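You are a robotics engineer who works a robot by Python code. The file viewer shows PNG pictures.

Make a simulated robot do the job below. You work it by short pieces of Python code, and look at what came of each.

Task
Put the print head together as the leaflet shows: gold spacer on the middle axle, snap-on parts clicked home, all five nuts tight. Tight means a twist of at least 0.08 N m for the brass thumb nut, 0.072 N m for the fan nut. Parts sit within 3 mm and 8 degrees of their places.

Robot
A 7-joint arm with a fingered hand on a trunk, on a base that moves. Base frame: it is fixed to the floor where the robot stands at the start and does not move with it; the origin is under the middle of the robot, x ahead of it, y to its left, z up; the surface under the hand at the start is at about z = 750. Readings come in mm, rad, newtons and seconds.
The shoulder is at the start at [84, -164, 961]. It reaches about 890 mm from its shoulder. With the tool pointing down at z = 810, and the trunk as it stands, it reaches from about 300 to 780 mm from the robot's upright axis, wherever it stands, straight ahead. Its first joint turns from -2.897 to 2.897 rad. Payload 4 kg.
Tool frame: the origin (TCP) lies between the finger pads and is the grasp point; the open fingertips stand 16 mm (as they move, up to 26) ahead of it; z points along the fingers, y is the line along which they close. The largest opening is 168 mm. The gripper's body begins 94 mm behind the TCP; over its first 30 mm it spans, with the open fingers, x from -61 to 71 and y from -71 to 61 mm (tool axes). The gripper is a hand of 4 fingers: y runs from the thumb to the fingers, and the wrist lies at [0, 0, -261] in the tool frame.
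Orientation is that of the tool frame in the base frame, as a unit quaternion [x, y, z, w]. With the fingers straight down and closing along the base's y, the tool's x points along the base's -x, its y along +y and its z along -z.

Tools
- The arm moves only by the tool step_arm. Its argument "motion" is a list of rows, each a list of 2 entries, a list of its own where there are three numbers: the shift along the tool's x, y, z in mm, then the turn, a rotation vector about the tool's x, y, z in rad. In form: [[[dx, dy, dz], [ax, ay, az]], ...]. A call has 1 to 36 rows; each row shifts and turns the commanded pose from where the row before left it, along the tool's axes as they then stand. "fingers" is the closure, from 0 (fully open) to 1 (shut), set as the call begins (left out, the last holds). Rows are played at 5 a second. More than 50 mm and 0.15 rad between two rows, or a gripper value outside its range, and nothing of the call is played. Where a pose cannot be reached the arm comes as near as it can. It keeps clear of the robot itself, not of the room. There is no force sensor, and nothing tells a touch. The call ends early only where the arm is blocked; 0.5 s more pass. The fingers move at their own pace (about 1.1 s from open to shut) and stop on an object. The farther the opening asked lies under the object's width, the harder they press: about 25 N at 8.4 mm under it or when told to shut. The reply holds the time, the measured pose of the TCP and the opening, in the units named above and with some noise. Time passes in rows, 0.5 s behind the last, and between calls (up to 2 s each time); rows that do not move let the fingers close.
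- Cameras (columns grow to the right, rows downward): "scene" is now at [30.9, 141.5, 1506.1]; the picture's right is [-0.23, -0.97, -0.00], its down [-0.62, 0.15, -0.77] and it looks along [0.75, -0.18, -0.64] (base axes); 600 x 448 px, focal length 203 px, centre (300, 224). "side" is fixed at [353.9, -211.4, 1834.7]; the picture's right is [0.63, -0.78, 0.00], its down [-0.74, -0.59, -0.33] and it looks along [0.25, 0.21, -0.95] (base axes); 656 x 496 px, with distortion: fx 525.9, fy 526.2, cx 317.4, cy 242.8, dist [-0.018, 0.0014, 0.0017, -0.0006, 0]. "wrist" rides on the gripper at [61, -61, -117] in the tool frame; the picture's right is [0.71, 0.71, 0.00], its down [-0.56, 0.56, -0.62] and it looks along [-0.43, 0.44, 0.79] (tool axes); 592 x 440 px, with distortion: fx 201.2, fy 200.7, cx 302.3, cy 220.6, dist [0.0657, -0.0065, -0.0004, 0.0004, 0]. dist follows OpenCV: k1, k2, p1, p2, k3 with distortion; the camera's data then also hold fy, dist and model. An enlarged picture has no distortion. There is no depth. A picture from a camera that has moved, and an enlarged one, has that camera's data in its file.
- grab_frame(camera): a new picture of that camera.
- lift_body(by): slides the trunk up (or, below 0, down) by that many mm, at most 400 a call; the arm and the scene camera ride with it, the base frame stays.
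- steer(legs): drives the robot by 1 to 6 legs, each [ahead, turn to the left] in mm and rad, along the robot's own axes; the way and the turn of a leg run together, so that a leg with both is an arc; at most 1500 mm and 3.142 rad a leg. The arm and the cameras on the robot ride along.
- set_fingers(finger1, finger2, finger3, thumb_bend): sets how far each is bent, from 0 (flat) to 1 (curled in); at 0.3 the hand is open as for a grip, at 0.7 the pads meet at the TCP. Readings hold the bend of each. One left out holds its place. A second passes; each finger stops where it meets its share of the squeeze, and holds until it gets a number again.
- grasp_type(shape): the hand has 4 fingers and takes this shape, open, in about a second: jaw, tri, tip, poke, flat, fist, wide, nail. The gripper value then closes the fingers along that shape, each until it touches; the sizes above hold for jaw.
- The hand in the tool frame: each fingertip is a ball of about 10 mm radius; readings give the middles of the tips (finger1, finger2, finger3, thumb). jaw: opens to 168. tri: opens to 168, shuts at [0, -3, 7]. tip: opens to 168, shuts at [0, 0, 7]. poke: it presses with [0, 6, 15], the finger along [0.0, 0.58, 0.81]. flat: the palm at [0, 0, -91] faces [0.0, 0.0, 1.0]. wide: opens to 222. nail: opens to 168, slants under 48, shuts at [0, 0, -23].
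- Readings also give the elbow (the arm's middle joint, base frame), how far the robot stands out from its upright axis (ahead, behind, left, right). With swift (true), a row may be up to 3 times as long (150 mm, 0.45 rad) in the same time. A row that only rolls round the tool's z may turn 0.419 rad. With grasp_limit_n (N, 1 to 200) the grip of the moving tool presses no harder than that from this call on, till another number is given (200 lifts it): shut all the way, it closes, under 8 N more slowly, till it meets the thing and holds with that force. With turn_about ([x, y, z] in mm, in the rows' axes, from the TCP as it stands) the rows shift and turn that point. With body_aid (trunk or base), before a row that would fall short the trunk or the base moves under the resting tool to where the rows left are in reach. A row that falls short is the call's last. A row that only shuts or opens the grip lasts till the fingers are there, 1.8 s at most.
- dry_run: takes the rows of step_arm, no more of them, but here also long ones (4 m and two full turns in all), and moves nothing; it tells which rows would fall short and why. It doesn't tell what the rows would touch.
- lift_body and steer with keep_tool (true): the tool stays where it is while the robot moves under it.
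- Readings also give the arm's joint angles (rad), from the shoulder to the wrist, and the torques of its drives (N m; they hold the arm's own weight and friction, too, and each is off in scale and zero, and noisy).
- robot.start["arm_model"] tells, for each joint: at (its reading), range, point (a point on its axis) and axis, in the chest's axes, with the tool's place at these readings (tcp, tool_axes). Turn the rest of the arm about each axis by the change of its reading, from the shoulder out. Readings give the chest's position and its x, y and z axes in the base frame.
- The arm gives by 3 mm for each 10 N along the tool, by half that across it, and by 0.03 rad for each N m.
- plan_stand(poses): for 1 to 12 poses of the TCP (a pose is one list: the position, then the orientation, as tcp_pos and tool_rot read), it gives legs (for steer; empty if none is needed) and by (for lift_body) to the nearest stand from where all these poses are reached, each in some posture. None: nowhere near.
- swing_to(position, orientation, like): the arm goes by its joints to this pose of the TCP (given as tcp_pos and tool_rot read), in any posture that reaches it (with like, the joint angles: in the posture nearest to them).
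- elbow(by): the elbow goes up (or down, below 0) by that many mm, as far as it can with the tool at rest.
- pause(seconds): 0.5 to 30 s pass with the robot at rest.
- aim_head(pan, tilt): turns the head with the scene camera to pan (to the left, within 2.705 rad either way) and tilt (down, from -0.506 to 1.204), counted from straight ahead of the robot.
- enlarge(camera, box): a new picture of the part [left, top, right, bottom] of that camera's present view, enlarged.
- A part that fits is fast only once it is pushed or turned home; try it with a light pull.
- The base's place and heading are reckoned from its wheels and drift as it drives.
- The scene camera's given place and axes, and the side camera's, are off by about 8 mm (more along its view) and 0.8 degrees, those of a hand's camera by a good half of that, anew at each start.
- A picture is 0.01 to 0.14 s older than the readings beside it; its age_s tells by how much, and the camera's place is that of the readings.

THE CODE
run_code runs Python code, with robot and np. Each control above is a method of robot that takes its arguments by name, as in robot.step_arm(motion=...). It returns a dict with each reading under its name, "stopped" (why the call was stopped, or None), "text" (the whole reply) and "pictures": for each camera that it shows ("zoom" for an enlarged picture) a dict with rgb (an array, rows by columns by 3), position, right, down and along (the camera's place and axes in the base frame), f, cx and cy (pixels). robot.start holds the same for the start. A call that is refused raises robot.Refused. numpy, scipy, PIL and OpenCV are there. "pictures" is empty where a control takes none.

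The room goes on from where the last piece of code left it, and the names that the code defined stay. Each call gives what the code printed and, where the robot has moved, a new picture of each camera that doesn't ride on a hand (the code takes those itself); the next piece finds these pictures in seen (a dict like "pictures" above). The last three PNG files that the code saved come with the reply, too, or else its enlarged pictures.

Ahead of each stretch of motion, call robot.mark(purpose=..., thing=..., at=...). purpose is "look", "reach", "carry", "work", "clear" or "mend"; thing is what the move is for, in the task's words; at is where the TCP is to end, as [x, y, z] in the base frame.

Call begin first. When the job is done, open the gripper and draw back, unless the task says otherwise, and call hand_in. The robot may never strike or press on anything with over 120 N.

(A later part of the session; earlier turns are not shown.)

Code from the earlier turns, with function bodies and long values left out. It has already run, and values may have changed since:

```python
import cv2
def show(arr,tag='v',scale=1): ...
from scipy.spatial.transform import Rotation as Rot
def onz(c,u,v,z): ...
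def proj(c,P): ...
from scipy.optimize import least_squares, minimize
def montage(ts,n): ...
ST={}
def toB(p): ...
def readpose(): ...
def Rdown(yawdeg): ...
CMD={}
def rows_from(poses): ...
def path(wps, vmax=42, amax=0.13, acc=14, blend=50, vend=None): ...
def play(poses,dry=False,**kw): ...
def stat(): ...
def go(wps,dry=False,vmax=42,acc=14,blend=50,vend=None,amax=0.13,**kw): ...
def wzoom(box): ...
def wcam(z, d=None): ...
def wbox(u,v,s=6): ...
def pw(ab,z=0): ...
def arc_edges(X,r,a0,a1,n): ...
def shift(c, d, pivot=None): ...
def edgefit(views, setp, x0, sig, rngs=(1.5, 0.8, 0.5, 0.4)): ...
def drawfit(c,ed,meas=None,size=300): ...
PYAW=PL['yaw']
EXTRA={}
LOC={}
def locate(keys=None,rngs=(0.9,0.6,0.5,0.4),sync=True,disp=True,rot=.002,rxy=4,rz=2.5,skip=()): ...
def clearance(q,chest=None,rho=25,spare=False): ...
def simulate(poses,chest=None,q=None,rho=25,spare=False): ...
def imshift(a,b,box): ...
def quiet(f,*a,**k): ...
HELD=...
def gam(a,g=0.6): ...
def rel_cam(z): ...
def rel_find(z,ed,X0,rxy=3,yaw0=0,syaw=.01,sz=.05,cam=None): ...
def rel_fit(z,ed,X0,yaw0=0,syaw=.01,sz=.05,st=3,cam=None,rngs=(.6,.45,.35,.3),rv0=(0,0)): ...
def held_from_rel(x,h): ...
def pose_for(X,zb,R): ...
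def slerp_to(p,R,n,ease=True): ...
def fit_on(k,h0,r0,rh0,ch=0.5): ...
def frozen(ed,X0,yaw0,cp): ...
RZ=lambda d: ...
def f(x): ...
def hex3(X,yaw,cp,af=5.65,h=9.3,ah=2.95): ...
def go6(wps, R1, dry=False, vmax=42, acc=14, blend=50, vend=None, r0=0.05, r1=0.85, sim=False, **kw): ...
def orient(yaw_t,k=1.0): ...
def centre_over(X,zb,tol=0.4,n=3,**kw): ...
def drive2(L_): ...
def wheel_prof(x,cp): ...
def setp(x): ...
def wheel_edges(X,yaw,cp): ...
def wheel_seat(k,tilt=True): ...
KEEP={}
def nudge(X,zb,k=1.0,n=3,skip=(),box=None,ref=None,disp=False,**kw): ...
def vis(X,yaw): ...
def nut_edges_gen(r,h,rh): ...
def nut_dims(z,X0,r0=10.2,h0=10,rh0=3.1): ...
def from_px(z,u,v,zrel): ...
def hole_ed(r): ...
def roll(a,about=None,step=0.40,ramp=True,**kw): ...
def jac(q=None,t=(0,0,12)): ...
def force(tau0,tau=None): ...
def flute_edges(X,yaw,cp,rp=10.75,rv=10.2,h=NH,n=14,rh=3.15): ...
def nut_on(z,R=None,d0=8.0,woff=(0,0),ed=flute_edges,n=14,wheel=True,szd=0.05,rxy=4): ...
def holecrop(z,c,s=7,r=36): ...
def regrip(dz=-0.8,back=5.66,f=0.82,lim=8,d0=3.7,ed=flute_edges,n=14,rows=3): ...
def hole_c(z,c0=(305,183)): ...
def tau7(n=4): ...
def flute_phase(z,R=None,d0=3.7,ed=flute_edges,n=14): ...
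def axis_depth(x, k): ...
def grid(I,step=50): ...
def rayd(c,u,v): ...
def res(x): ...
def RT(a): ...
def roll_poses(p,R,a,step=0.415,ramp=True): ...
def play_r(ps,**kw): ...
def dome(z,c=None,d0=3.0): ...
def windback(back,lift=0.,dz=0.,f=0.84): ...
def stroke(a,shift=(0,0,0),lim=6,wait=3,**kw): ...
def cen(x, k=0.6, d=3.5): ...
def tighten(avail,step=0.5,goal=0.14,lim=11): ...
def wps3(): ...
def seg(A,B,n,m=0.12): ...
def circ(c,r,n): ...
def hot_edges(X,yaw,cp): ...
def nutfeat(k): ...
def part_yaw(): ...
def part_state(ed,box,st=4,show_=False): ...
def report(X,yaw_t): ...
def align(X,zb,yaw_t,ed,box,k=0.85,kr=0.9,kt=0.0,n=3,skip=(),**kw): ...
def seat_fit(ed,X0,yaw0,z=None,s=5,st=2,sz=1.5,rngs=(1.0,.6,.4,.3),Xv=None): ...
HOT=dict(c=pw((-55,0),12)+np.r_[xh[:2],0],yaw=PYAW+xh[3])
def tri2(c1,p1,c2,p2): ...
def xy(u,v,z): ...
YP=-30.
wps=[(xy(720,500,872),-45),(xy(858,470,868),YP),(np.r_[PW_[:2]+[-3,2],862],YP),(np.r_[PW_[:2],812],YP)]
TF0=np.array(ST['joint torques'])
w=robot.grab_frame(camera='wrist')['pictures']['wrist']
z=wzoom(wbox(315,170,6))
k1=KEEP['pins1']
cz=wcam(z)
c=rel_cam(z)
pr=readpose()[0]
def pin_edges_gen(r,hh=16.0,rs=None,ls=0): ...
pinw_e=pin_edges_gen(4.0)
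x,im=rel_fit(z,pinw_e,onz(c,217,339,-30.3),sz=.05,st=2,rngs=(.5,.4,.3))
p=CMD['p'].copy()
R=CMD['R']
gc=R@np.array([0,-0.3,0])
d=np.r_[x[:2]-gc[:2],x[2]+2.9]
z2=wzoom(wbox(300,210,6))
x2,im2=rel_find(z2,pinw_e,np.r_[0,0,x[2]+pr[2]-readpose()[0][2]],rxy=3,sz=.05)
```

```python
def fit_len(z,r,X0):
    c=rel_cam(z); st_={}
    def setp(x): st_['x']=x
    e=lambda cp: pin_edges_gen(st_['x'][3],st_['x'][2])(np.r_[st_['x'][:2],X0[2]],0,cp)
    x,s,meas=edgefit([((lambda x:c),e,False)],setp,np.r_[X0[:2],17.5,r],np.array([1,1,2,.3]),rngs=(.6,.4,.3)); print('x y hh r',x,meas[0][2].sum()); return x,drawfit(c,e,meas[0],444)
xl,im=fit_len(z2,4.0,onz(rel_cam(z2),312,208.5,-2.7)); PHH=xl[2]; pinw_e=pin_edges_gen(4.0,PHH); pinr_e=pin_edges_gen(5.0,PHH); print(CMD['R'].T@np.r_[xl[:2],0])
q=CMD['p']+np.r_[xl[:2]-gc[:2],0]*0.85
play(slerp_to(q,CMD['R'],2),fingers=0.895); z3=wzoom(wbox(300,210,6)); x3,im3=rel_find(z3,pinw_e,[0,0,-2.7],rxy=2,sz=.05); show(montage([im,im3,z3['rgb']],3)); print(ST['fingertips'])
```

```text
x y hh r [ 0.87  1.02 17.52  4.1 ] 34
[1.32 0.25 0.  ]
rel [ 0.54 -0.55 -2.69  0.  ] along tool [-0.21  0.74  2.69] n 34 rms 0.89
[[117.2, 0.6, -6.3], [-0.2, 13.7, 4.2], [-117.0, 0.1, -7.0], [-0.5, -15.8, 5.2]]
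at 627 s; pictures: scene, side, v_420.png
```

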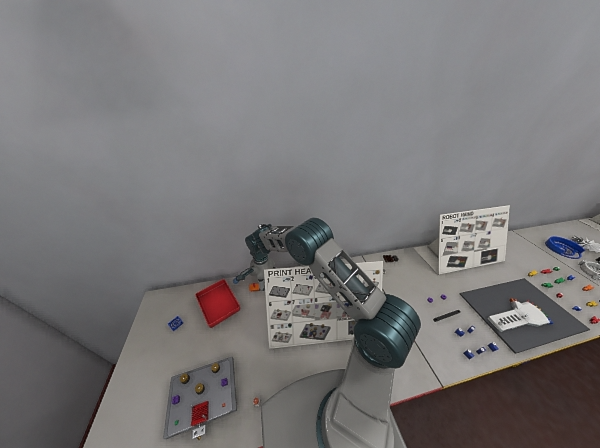

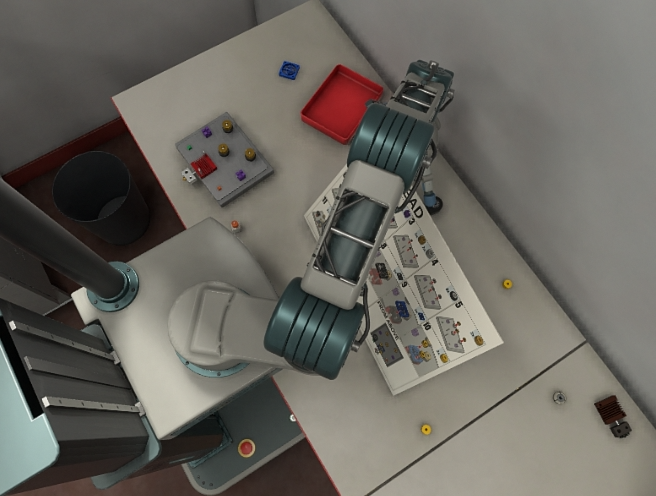

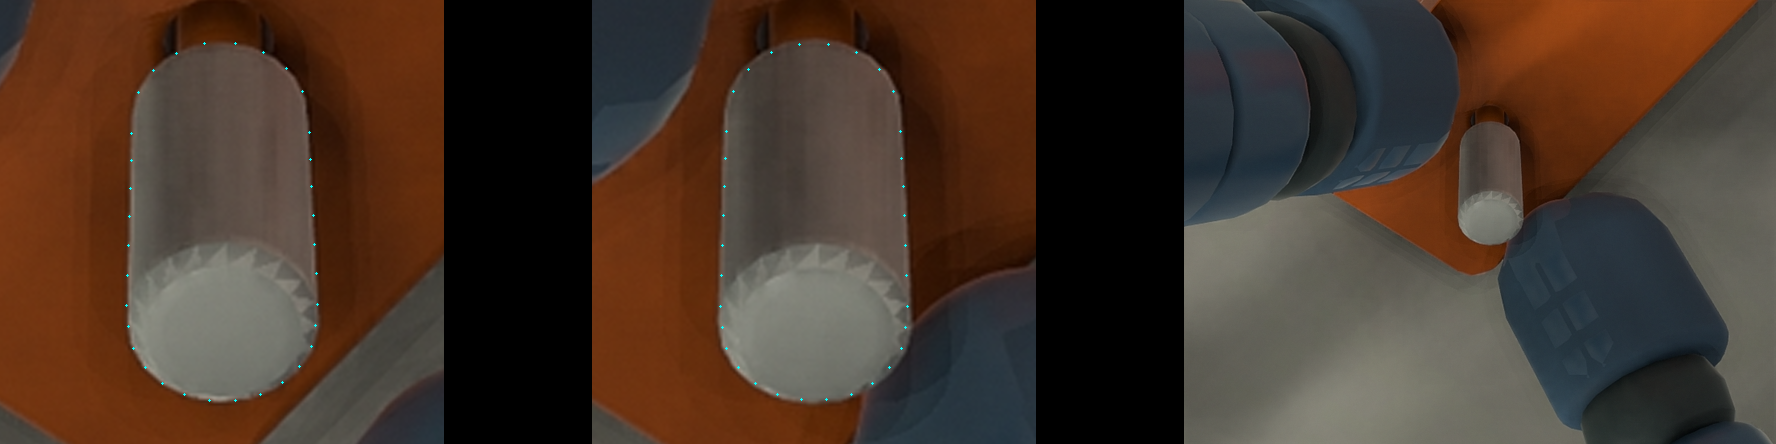

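```python
q=CMD['p']+CMD['R']@np.array([0,0.7,0.8])
play([(q,CMD['R'])]*4,fingers=1.0,grasp_limit_n=4); stat(); print(ST['fingertips'],force(TF0).round(2))
za=wzoom(wbox(300,210,6)); xa,ima=rel_fit(za,pinw_e,[0,0,-2.0],sz=.05,st=4,rngs=(.8,.5,.4,.3))
robot.mark(purpose='carry',thing='white pin',at=list(toB(pw((-94,-9),33))))
play([(q+[0,0,d],CMD['R']) for d in (1.5,4,8,13,18)]); stat(); print(ST['fingertips'],force(TF0).round(2))
zb=wzoom(wbox(300,210,6)); xb,imb=rel_fit(zb,pinw_e,xa[:3],sz=.05,st=4,rngs=(.8,.5,.4,.3),rv0=xa[4:6]); show(montage([za['rgb'],zb['rgb'],imb],3))
```

```text
t 627.9 read-cmd [ 0.7  -2.    1.12] [-0.03 -0.32 -0.59] cmd [922.36  -5.11 783.8 ] -30.0 w 0.8 tips [-0.1, 12.1, 7.5] [0.1, -10.4, 7.1] 
 q [0.71, -1.293, 1.009, 1.285, 0.003, 0.843, 0.778] tau [-0.19, -0.09, -15.53, -4.9, 0.03, -0.05, 0.01] chest z 1098.6
[[113.7, 0.1, -3.6], [-0.1, 12.1, 7.5], [-114.0, 0.0, -5.4], [0.1, -10.4, 7.1]] [ 0.15  0.11  1.   -0.04]
rel [-0.25 -1.04 -2.    0.    5.43 -1.92] n 14 rms 1.26
t 629.3 read-cmd [-0.4  -2.21  0.92] [ 0.13 -0.37 -0.59] cmd [922.36  -5.11 801.8 ] -30.0 w 0.9 tips [-0.1, 12.1, 7.5] [0.1, -10.4, 7.1] 
 q [0.714, -1.299, 0.96, 1.3, 0.003, 0.874, 0.78] tau [-0.77, 0.05, -15.77, -5.13, -0.02, 0.09, 0.05] chest z 1098.6
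[[106.9, -0.3, -0.6], [-0.1, 12.1, 7.5], [-106.7, 0.1, 0.0], [0.1, -10.4, 7.1]] [ 0.52 -0.17 -0.   -0.  ]
rel [-0.5  -0.1  -2.   -0.    7.14 -1.34] n 13 rms 1.06
at 629 s; pictures: scene, side, v_421.png
```

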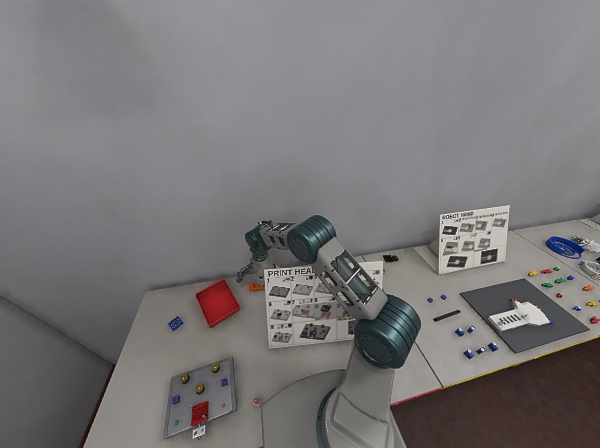

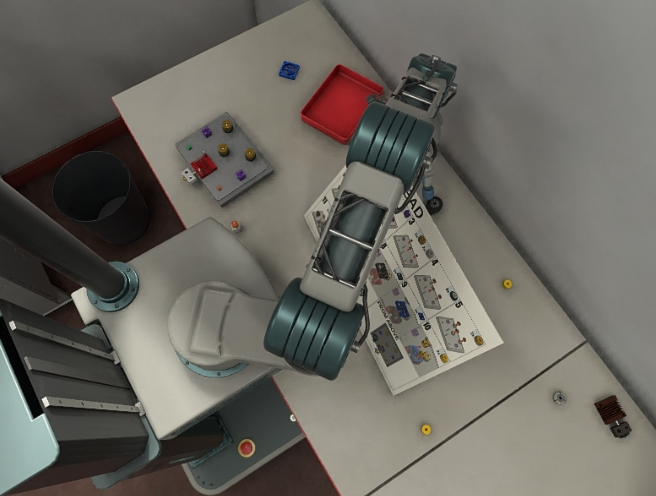

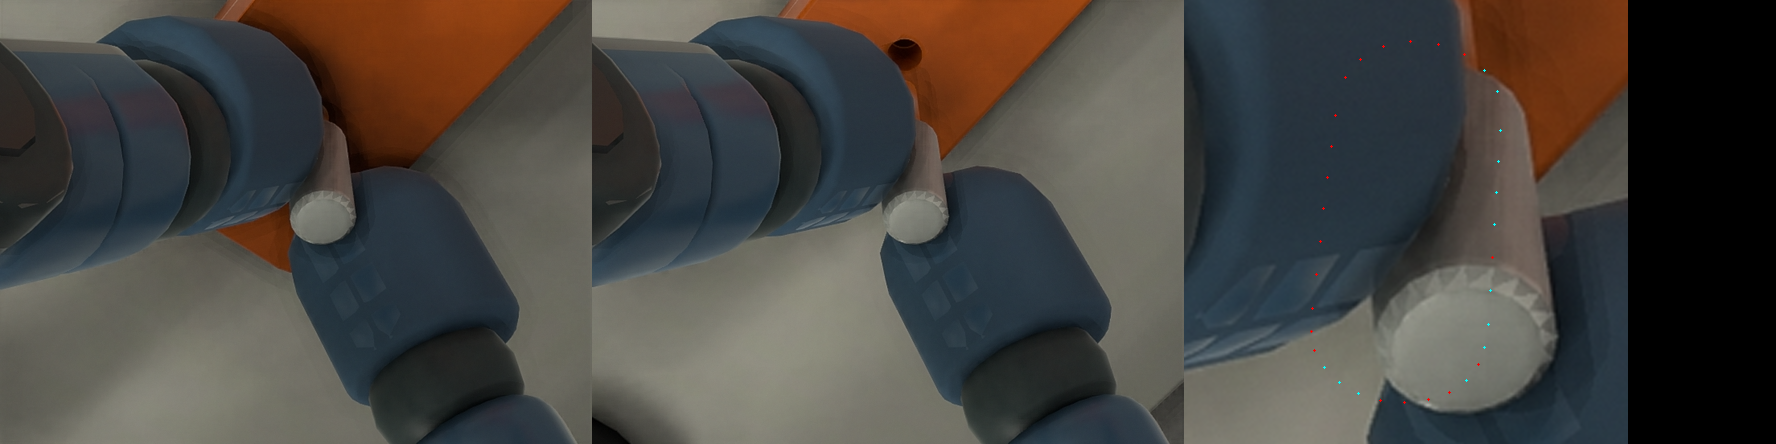

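```python
show(cv2.resize(grid(gam(zb['rgb'])[40:270,240:420],20),None,fx=4.5,fy=4.5,interpolation=cv2.INTER_CUBIC))
c=rel_cam(zb); R=CMD['R']
for dz in (1,2,3): print(dz,(R.T@onz(c,323,217.5,-dz)).round(2))
x,im=rel_fit(zb,pinw_e,onz(c,323,217.5,-2),sz=.05,st=5,rngs=(.6,.45,.35,.3),rv0=(0,4)); show(im)
held_from_rel(x,30); print(HELD)
```

```text
1 [2.34 1.08 1.  ]
2 [1.87 1.57 2.  ]
3 [1.4  2.06 3.  ]
rel [ 2.02  1.85 -2.   -0.   -3.55  1.27] n 13 rms 0.67
{'t': array([-0.45, -0.25, 10.7 ]), 'yaw': 0, 'top': array([2.61, 0.82, 2.  ]), 'axis': array([ 0.06, -0.01, -1.  ]), 'h': 30, 'xdir': array([0.5 , 0.87, 0.02])}
at 629 s; pictures: v_422.png, v_423.png
```

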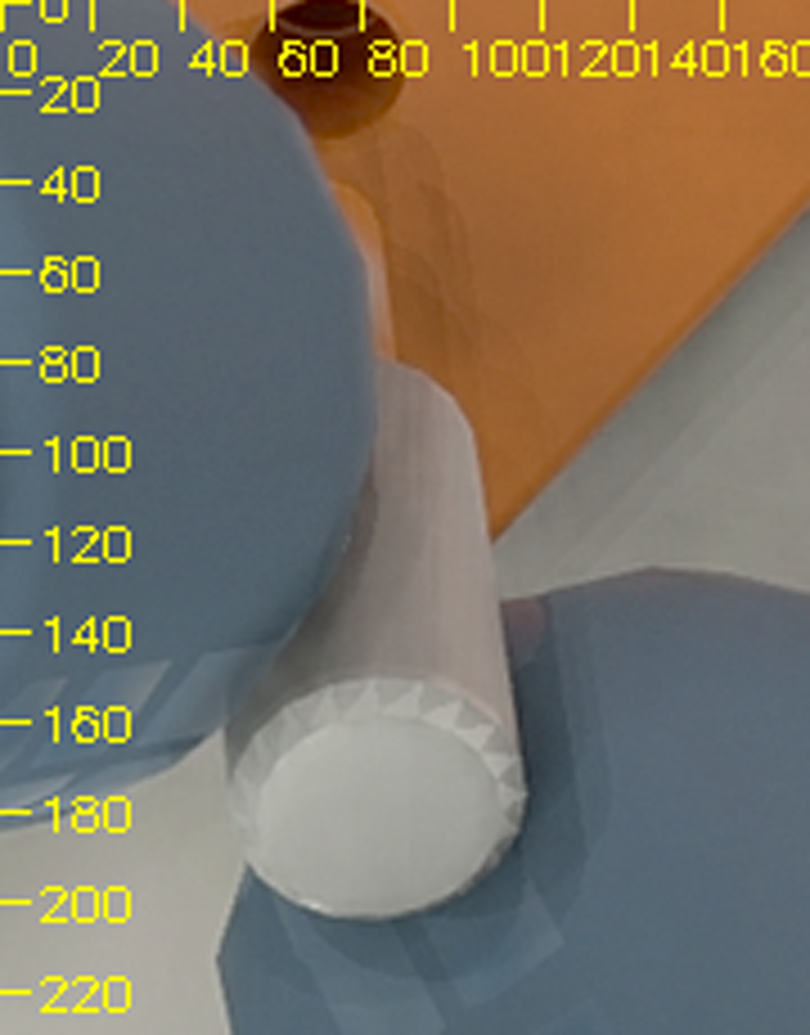

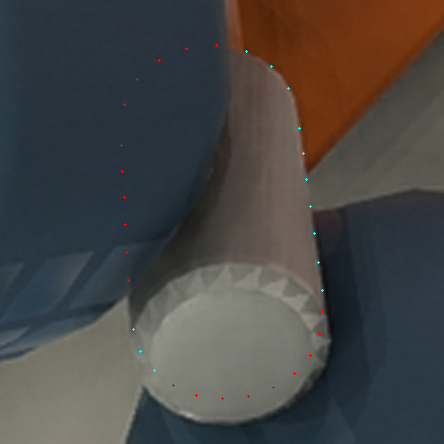

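```python
show(cv2.resize(grid(gam(z3['rgb'])[90:270,240:380],20),None,fx=4.5,fy=4.5,interpolation=cv2.INTER_CUBIC))
def pin_pose(z,top,sil,arc,ssil,sarc,d,r,rs,hh,ls0=12,fix_lean=False,sls=2.,shh=0.15):
    c=rel_cam(z); o=c['position']; X=onz(c,*top,-d)
    def parts(x):
        ax=np.array([x[0],x[1],1.]); ax/=np.linalg.norm(ax); out=[]
        def dl(uv): n=np.cross(rayd(c,*uv),ax); return abs((X-o)@n)/np.linalg.norm(n)
        def dc(uv,h): dd=rayd(c,*uv); C=X-ax*h; t=((C-o)@ax)/(dd@ax); return np.linalg.norm(o+dd*t-C)
        out+=[(dl(uv)-r)/.08 for uv in sil]+[(dc(uv,x[2])-r)/.1 for uv in arc]+[(dl(uv)-rs)/.1 for uv in ssil]+[(dc(uv,x[2]+x[3]-.5)-(rs-.15))/.15 for uv in sarc]
        return np.r_[out,(x[2]-hh)/shh,(x[3]-ls0)/sls,x[:2]/(0.001 if fix_lean else 0.3)],ax
    s=least_squares(lambda x:parts(x)[0],[0,0,hh,ls0]); ax=parts(s.x)[1]; R=CMD['R']
    print('top',(R.T@X).round(2),'lean (tool x,y)',np.degrees((R.T@ax)[:2]).round(1),'hh',s.x[2].round(2),'shaft',s.x[3].round(2),'res',s.fun.round(1)); return X,ax,s.x
```

```text
at 629 s; pictures: v_424.png
```

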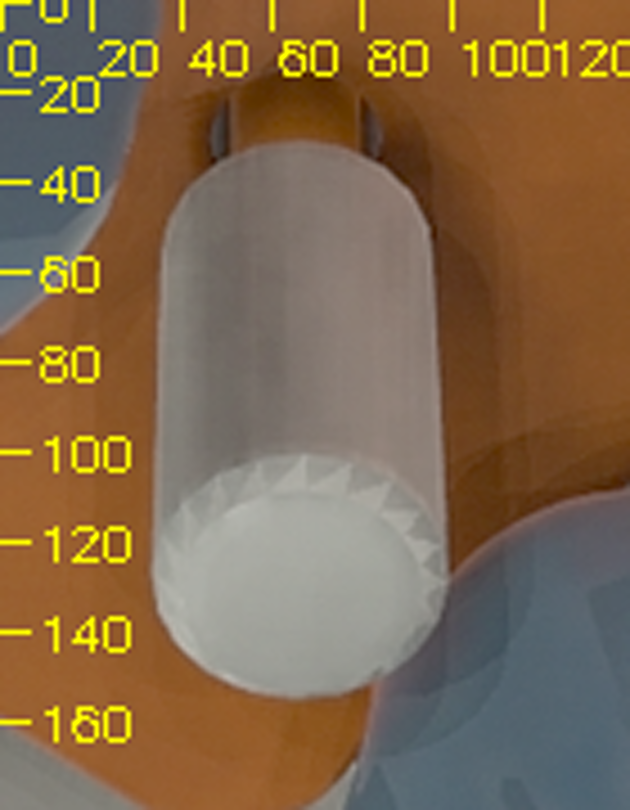

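```python
f3=lambda u,v:(u/4.5+240,v/4.5+90); fb=lambda u,v:(u/4.5+240,v/4.5+40)
X,ax,px_=pin_pose(z3,f3(302,593),[f3(153,560),f3(161,255),f3(448,560),f3(433,250)],[f3(300,141),f3(200,178),f3(395,180)],[f3(229,120),f3(362,120)],[],2.7,4.05,2.0,17.5,fix_lean=True,shh=3)
HH=px_[2]
X,ax,px_=pin_pose(zb,fb(378,815),[fb(525,795),fb(494,560),fb(475,440),fb(226,750)],[fb(440,388),fb(378,358)],[fb(393,355),fb(383,225)],[fb(335,183),fb(365,195)],2.0,4.05,2.0,HH)
```

```text
top [-0.31  0.97  2.7 ] lean (tool x,y) [0.1 0.1] hh 17.96 shaft 12.0 res [ 1.3  2.3  0.4 -0.3  0.2  0.7 -1.1  2.4 -0.4  0.2  0.   1.5  0.4]
top [1.58 2.04 2.  ] lean (tool x,y) [1.2 2.5] hh 17.93 shaft 15.16 res [ 0.4  0.8 -0.1  0.2 -0.3 -0.2 -1.2  0.5 -0.2  0.6 -0.2  1.6  0.2 -0. ]
at 629 s; pictures: none, as the robot has not moved
```

```python
R=CMD['R']; HELD.update(top=R.T@X,axis=R.T@ax,h=32.3,xdir=np.array([0,1.,0]),sz=.05)
XT=HOT['c']+RZ(HOT['yaw'])@np.array([-39.05,-9.05,0]); XH=HOT['c']+RZ(HOT['yaw'])@np.array([-39.05,7.95,0]); print(XT,XH)
YT=PYAW+60; R1=orient(YT); tp=pose_for(XT,XT[2]+22,R1); p=CMD['p']
wps=[(np.r_[p[:2]+[-3,2],864],YP),(xy(858,470,868),YP),(xy(720,505,872),-10),(np.r_[tp[:2],872],YT),(tp+[0,0,0],YT)]
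ps=path(wps,vmax=36,acc=9,blend=50,vend=4); dR=R1@Rdown(YT).T; n=len(ps)
ps=[(p_,Rot.from_rotvec(Rot.from_matrix(dR).as_rotvec()*np.clip((i+1-n*.55)/(n*.4),0,1)).as_matrix()@R_) for i,(p_,R_) in enumerate(ps)]
print(len(ps)); simulate(ps,rho=15,spare=True); rr=robot.dry_run(motion=rows_from(ps+[(ps[-1][0]-[0,0,36],ps[-1][1])])); print(rr['text'])
if 'every row is in reach' in rr['text']:
    play(ps); stat(); TF0=np.array(ST['joint torques']); print(ST['fingertips'])
    w=robot.grab_frame(camera='wrist')['pictures']['wrist']; zc=wzoom(wbox(300,210,6)); print(imshift(zb,zc,(285,150,360,250))); show(montage([w['rgb'],zc['rgb']],2))
```

```text
[580.96 328.74 785.81] [585.13 345.22 785.81]
22
sim: end q [ 0.46 -2.16  0.69  1.66  0.01  0.75  0.56] err 0.0 min clearance (arm-leaf, arm-wall, hand-leaf, hand-wall) [51. 36. 42. 28.] at end [293. 422. 158. 403.]
every row is in reach
fingertips at the last pose, as now bent (base frame): [[509.0, 407.0, 807.0], [593.0, 340.0, 799.0], [661.0, 256.0, 803.0], [578.0, 325.0, 798.0]]
t 634.2 read-cmd [ 1.48  2.01 -1.1 ] [ 0.18  0.03 -0.32] cmd [580.64 326.09 841.98] 45.9 w 1.6 tips [-0.2, 10.2, 7.4] [0.1, -10.4, 7.1] 
 q [0.318, -2.044, 0.639, 1.768, 0.009, 0.686, 0.588] tau [0.13, -0.43, -13.34, -4.55, -0.03, -0.01, 0.02] chest z 1100.4
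[[105.5, 0.5, -0.2], [-0.2, 10.2, 7.4], [-106.7, 0.1, 0.0], [0.1, -10.4, 7.1]]
(array([-1.18, -6.1 ], dtype=float32), 0.7308818101882935)
at 634 s; pictures: scene, side, v_425.png
```

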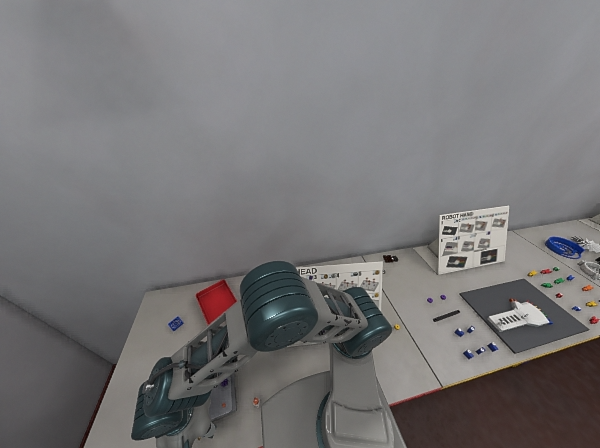

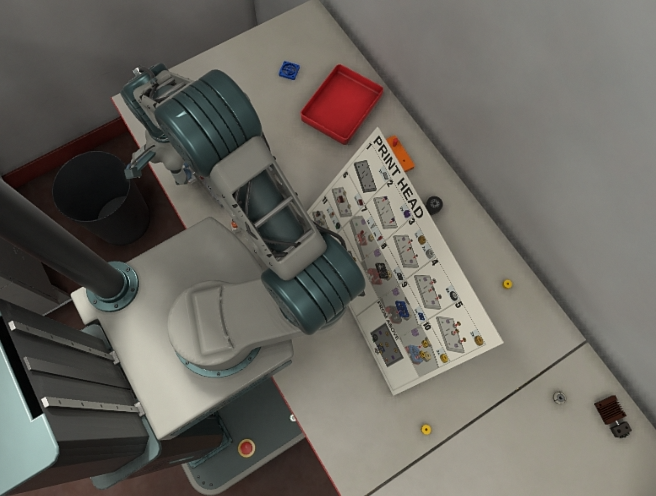

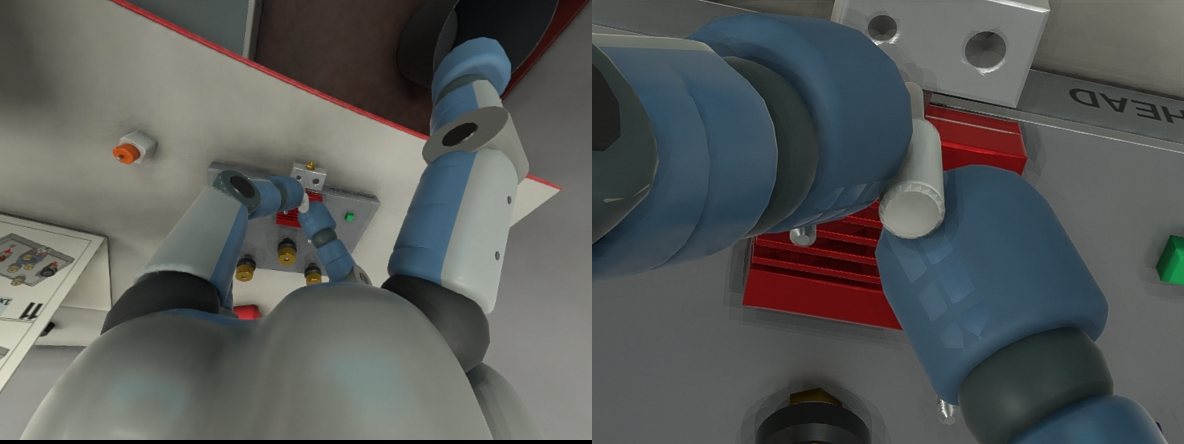

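```python
show(cv2.resize(grid(gam(zc['rgb'])[0:250,240:420],20),None,fx=4.5,fy=4.5,interpolation=cv2.INTER_CUBIC))
HEATP=[seg((-48,-16,-.2),(-48,16,-.2),8),seg((-48,16,-.2),(-30,16,-.2),5),seg((-48,-16,-.2),(-30,-16,-.2),5),seg((-30,-16,-.2),(-30,16,-.2),8),circ((-39.05,7.95,0),3.5,14),circ((-39.05,-9.05,0),2.4,12)]
HEATP=(np.concatenate([q[0] for q in HEATP]),np.concatenate([q[1] for q in HEATP]))
def heat_edges(X,yaw,cp):
    Rm=RZ(yaw); return X+(HEATP[0]+[39,0,0])@Rm.T,HEATP[1]@Rm.T,np.ones(len(HEATP[0]),bool)
SK=('axM','axL','axR','stA','stB'); LOC['bias']=np.array([-2.5,0,0]); locate(sync=False,disp=True,rxy=7,skip=SK)
XHC=HOT['c']+RZ(HOT['yaw'])@np.array([-39,0,0]); xs,im=seat_fit(heat_edges,XHC,HOT['yaw'],s=6,st=.3,sz=.1,rngs=(1.5,1,.6,.4,.3)); show(im)
```

```text
sight [580.84 327.99 839.87] yaw 45.37 tilt [0.95 2.78] | -cmd [ 0.2   1.9  -2.11] -0.55 | -read [-1.28 -0.11 -1.01] 
   fix [-1.76  1.56  0.7   0.01 -0.03 -0.08] sd [0.35 0.54 0.36] {'pegG': 30, 'pegO': 11, 'nutM': 36} rms 1.06
seat offset [-0.09 -0.22  0.    0.17  0.01 -0.02] n 42 rms 0.78
at 634 s; pictures: v_426.png, loc_427.png, v_428.png
```

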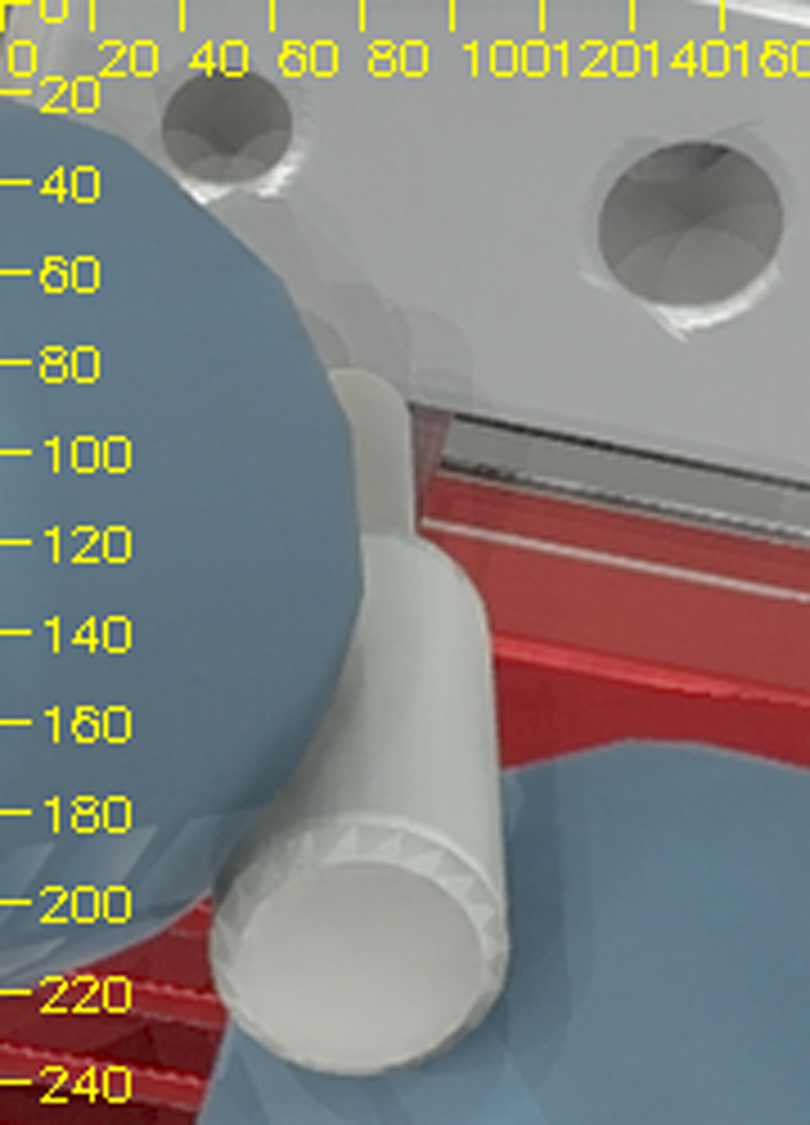

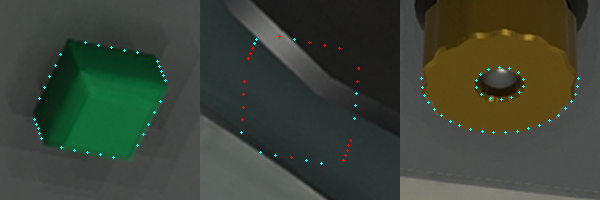

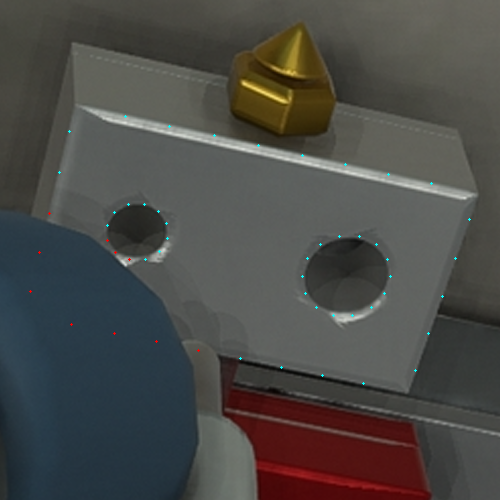

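```python
XHC=XHC+np.r_[xs[:2],0]*.5; EXTRA['heat']=(XHC,lambda cp:heat_edges(XHC,HOT['yaw'],cp))
fc=lambda u,v:(u/4.5+240,v/4.5)
for d_ in (1,2,3):
    X,ax,px_=pin_pose(zc,fc(359,968),[fc(509,950),fc(500,770),fc(490,620),fc(212,925)],[fc(440,548),fc(385,531)],[fc(414,520),fc(409,415)],[fc(355,370),fc(390,383)],d_,4.05,2.0,HH,ls0=14.5,sls=1)
    R=CMD['R']; print('   at pads',(R.T@(X-ax*(7-d_))).round(2),'tip',(R.T@(X-ax*32.3)).round(2))
```

```text
top [2.27 0.59 1.07] lean (tool x,y) [ 1.  -1.1] hh 17.93 shaft 15.12 res [ 0.7  1.2  0.8 -0.3  0.9 -1.1 -0.6 -0.9  0.   0.2 -0.2  0.6 -0.1 -0.2]
   at pads [2.16 0.7  7.07] tip [ 1.68  1.19 33.36]
top [1.8  1.08 2.09] lean (tool x,y) [ 0.8 -0.8] hh 17.93 shaft 14.98 res [ 1.1  1.5  1.   0.2  0.9 -1.  -0.6 -1.1  0.   0.2 -0.2  0.5 -0.1 -0.2]
   at pads [1.73 1.15 7.09] tip [ 1.37  1.54 34.38]
top [1.32 1.57 3.1 ] lean (tool x,y) [ 0.5 -0.6] hh 17.93 shaft 14.85 res [ 1.5  1.8  1.2  0.6  1.  -1.  -0.7 -1.2  0.   0.1 -0.2  0.4 -0.1 -0.2]
   at pads [1.29 1.61 7.1 ] tip [ 1.07  1.9  35.4 ]
at 634 s; pictures: none, as the robot has not moved
```

```python
X,ax,px_=pin_pose(zc,fc(359,968),[fc(509,950),fc(500,770),fc(490,620),fc(212,925)],[fc(440,548),fc(385,531)],[fc(414,520),fc(409,415)],[fc(355,370),fc(390,383)],1.2,4.05,2.0,HH,ls0=14.5,sls=1)
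R=CMD['R']; HELD.update(top=R.T@X,axis=R.T@ax,h=33.0,xdir=np.array([0,1.,0]))
XT=XHC+RZ(HOT['yaw'])@np.array([-0.05,-9.05,0]); XH=XHC+RZ(HOT['yaw'])@np.array([-0.05,7.95,0])
SK=('axM','axL','axR','stA','stB','pegO'); quiet(locate,sync=False,disp=False,skip=SK); report(XT,YT)
def align0(X,zb,yaw_t,k=0.85,kr=0.,kt=0.,n=3,skip=(),box=None,**kw):
    a=LOC['R']@HELD['axis']; dR=RZ(-((part_yaw()-yaw_t+180)%360-180)*kr)@Rot.from_rotvec(np.cross(a,[0,0,1.])*kt).as_matrix()
    tp=pose_for(X,zb,dR@LOC['R']); p=LOC['p'].copy(); CMD['p']=p.copy(); R=CMD['R']; e=tp-p; rv=Rot.from_matrix(dR).as_rotvec()
    aa=np.minimum(1,np.arange(1,n+1)/max(1,n-1)); bb=np.sin(np.arange(1,n+1)/n*np.pi/2)
    play([(p+np.r_[e[:2]*k*s,e[2]*t],Rot.from_rotvec(rv*s).as_matrix()@R) for s,t in zip(aa,bb)],**kw)
    quiet(locate,sync=False,disp=False,skip=skip); report(X,yaw_t); return wzoom(box or wbox(300,210,6))
z=align0(XT,XT[2]+2.5,YT,k=0.95,kt=1.0,n=5,skip=SK); print(imshift(zc,z,(285,150,360,250)))
def tipcrop(z,s=4.5): return cv2.resize(gam(z['rgb'])[30:250,240:420],None,fx=s,fy=s,interpolation=cv2.INTER_CUBIC)
show(tipcrop(z,3.5))
```

```text
top [2.18 0.68 1.28] lean (tool x,y) [ 1. -1.] hh 17.93 shaft 15.09 res [ 0.8  1.3  0.9 -0.2  0.9 -1.1 -0.6 -1.   0.   0.2 -0.2  0.6 -0.1 -0.2]
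off [ 0.35  3.17 19.82] yaw -0.58 lean [-2.4 -2.8] rms 0.82 F [0. 0. 0. 0.] in hand [2.18 0.68 1.28]
off [1.75 0.51 2.41] yaw -0.49 lean [-0.2 -0.1] rms 0.92 F [ 0.16 -0.26  0.44  0.04] in hand [2.18 0.68 1.28]
(array([ 0.11, -0.17], dtype=float32), 0.9709901213645935)
at 635 s; pictures: scene, side, loc_429.png, loc_430.png, v_431.png
```

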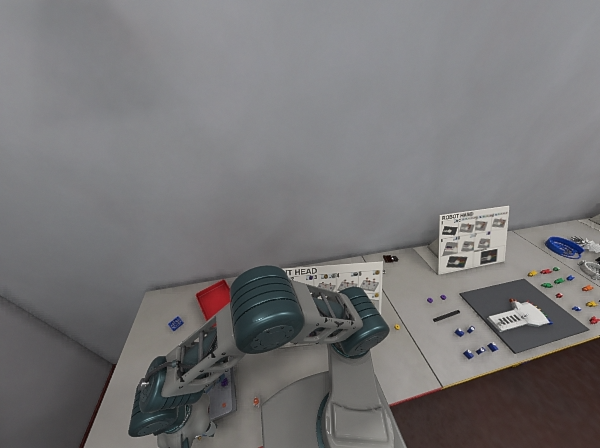

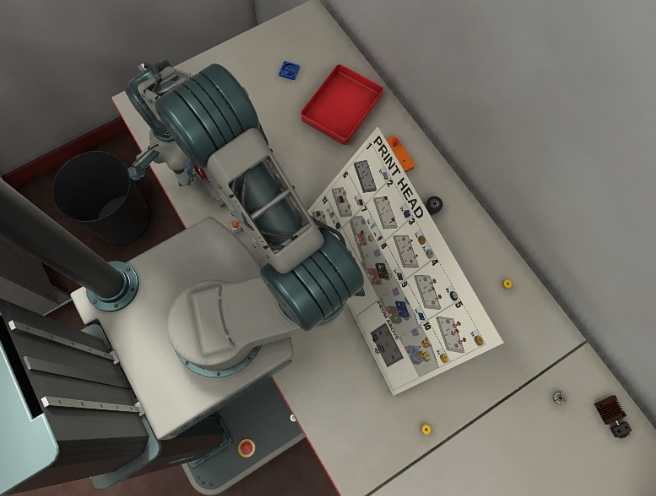

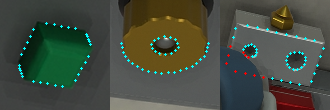

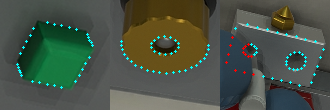

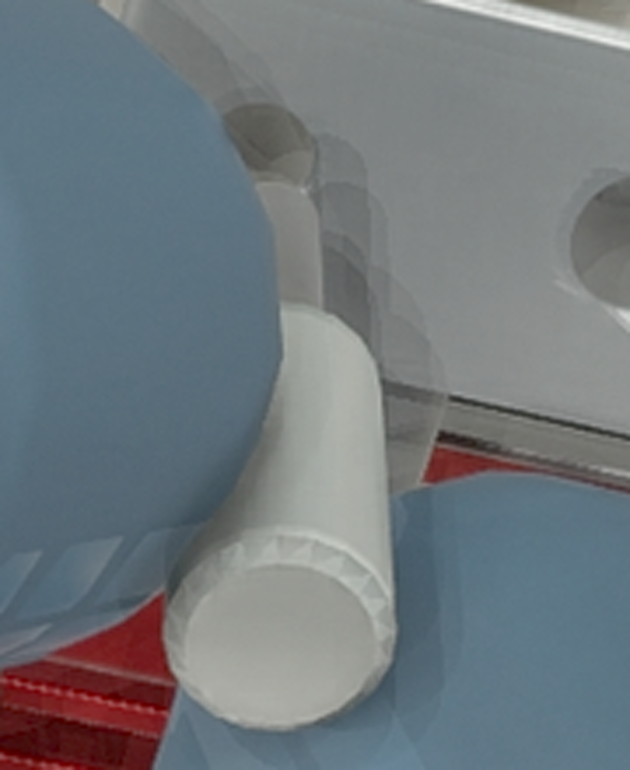

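```python
z=align0(XT,XT[2]+0.5,YT,k=0.85,n=3,skip=SK); print(imshift(zc,z,(285,150,360,250))); show(tipcrop(z,3.5))
```

```text
off [ 0.44 -0.81 -0.07] yaw -0.5 lean [-0.2 -0.1] rms 0.91 F [0.07 0.08 0.17 0.01] in hand [2.18 0.68 1.28]
(array([ 0.12, -0.14], dtype=float32), 0.9739159941673279)
at 636 s; pictures: scene, side, loc_432.png, v_433.png
```

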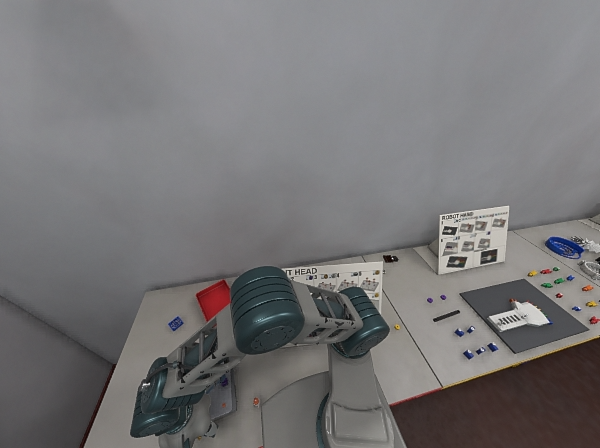

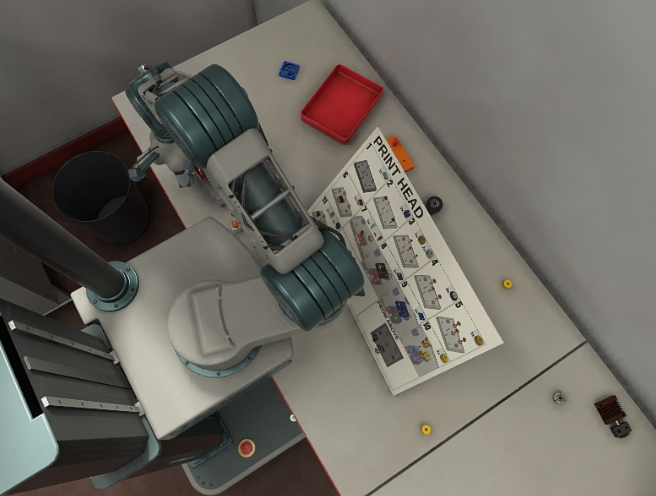

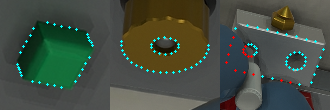

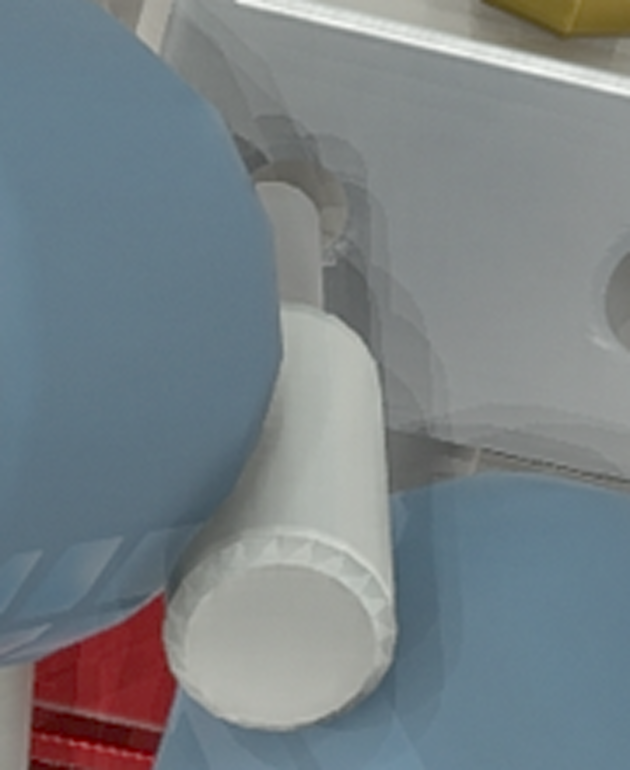

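```python
z=align0(XT,XT[2]-2.0,YT,k=0.85,n=4,skip=SK); print(imshift(zc,z,(285,150,360,250))); show(tipcrop(z,3.5))
```

```text
off [-0.65  0.45 -0.63] yaw -0.47 lean [-0.1 -0. ] rms 1.03 F [ 0.06  0.13 -0.52  0.03] in hand [2.18 0.68 1.28]
(array([ 0.14, -0.16], dtype=float32), 0.9727153778076172)
at 637 s; pictures: scene, side, loc_434.png, v_435.png
```

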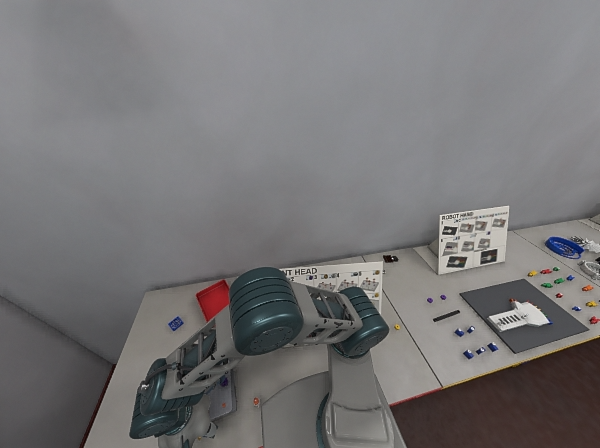

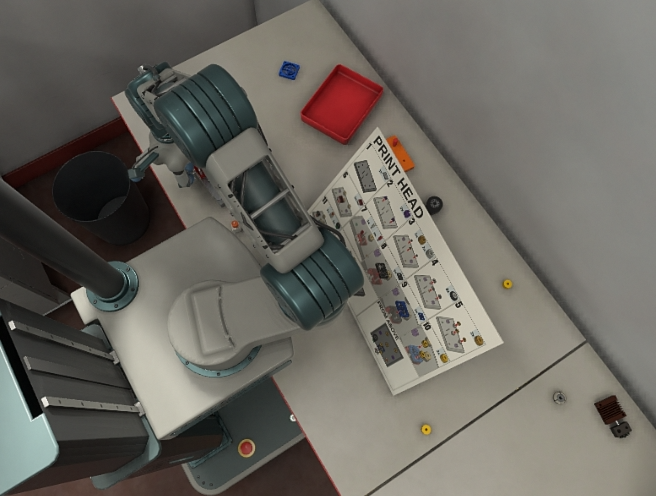

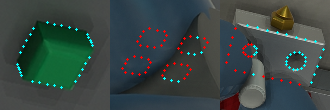

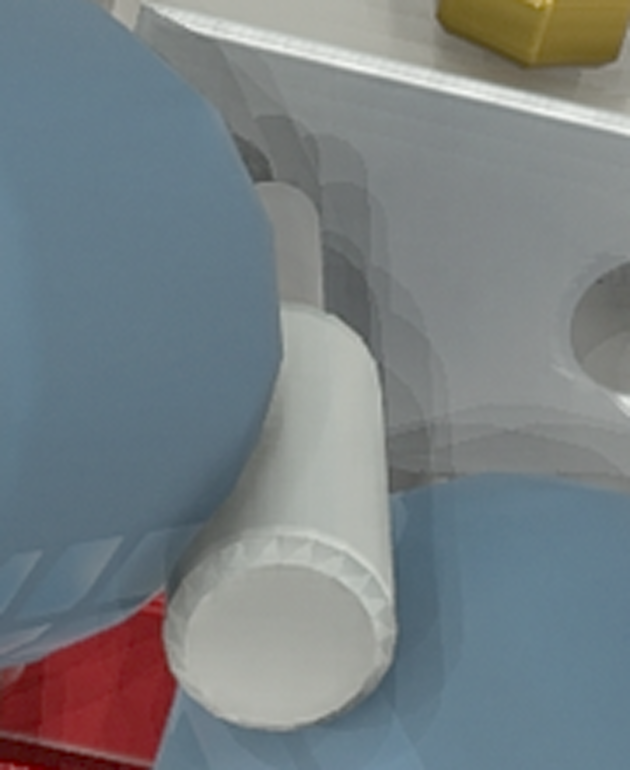

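```python
SK=('axM','axL','axR','stA','stB','pegO','clipL','clipR'); quiet(locate,sync=False,disp=False,skip=SK); report(XT,YT)
z=align0(XT+[0.2,0,0],XT[2]-2.3,YT,k=0.8,n=4,skip=SK); print(imshift(zc,z,(285,150,360,250))); show(tipcrop(z,3.5))
```

```text
off [-0.74  0.56 -0.8 ] yaw -0.56 lean [-0.2 -0. ] rms 0.89 F [ 0.06  0.13 -0.52  0.03] in hand [2.18 0.68 1.28]
off [ 0.6   0.38 -2.67] yaw -0.51 lean [-0.1 -0.1] rms 0.78 F [ 0.25  0.13 -0.29  0.01] in hand [2.18 0.68 1.28]
(array([ 0.14, -0.18], dtype=float32), 0.9722476601600647)
at 638 s; pictures: scene, side, loc_436.png, loc_437.png, v_438.png
```

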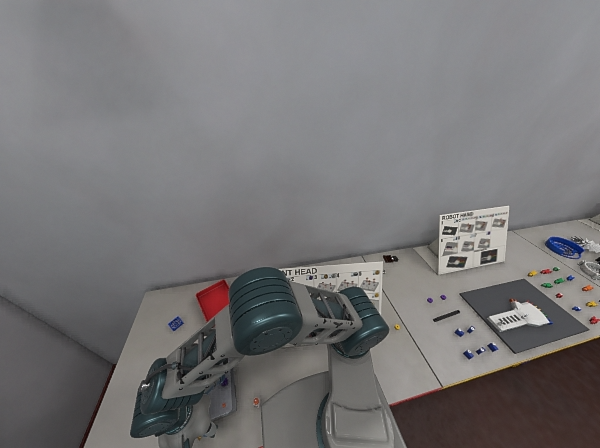

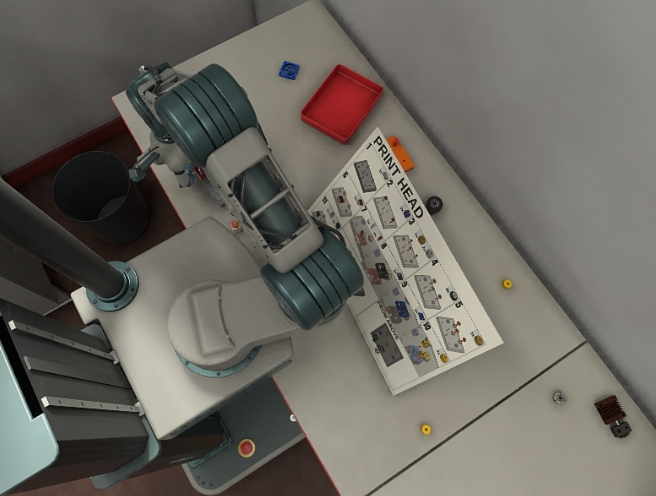

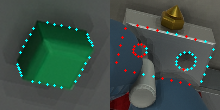

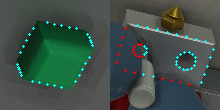

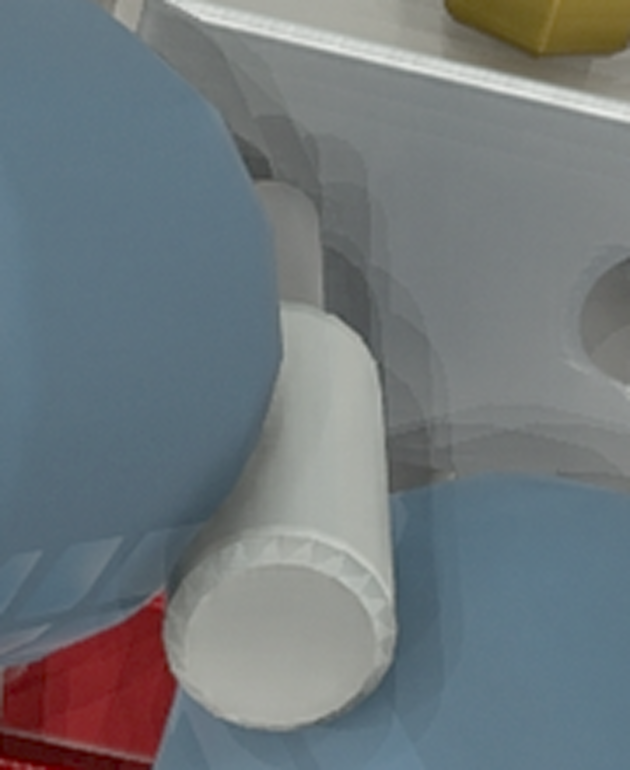

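```python
print(readpose()[0],LOC['p'],XT,CMD['p']); w=robot.grab_frame(camera='wrist')['pictures']['wrist']
zz=wzoom(wbox(305,185,6)); I=zz['rgb'].copy(); cz=shift(wcam(zz),LOC['x'])
for P in circ(XT,2.4,24)[0]: u,v=proj(cz,P); cv2.circle(I,(int(round(u)),int(round(v))),0,(255,0,0),-1)
show(montage([w['rgb'],cv2.resize(gam(I)[120:340,180:400],None,fx=3.5,fy=3.5,interpolation=cv2.INTER_CUBIC)],2))
```

```text
[584.13 326.23 817.78] [582.74 326.93 817.38] [580.92 328.63 785.81] [581.92 326.71 817.76]
at 638 s; pictures: v_439.png
```

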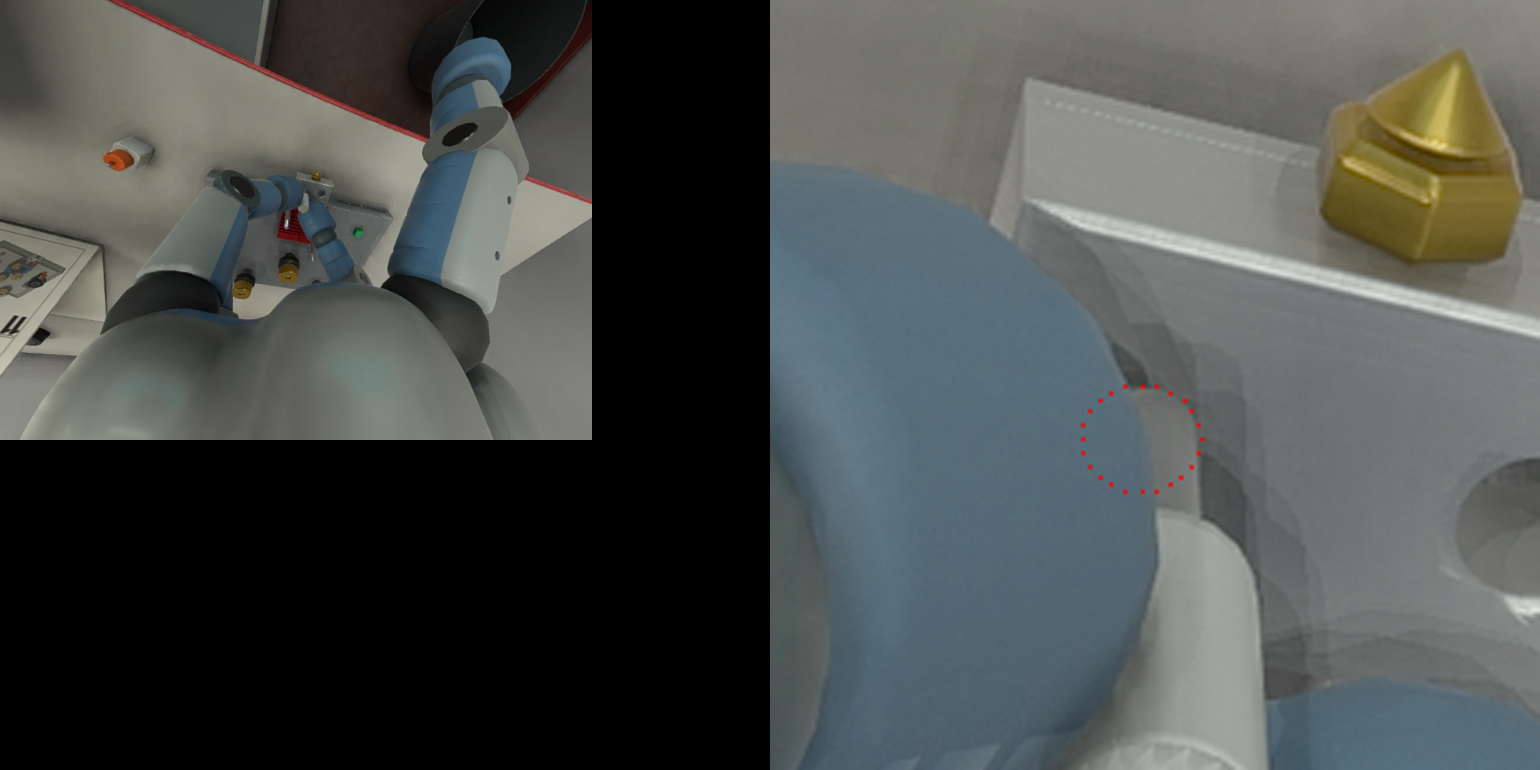

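```python
import inspect
robot.mark(purpose='carry',thing='white pin',at=list(toB(np.array([582.5,326.8,809.5]))))
z=align0(XT,XT[2]-5.7,YT,k=0.5,skip=SK)
print(imshift(zc,z,(285,150,360,250)))
show(montage([gam(zc['rgb']),gam(z['rgb'])],2),'a')
```

```text
off [ 0.02  0.77 -3.53] yaw -0.92 lean [ 1.  -0.1] rms 0.96 F [ 0.05  0.05  0.61 -0.  ] in hand [2.18 0.68 1.28]
(array([-0.14,  0.63], dtype=float32), 0.975203812122345)
at 639 s; pictures: scene, side, loc_440.png, a_441.png
```

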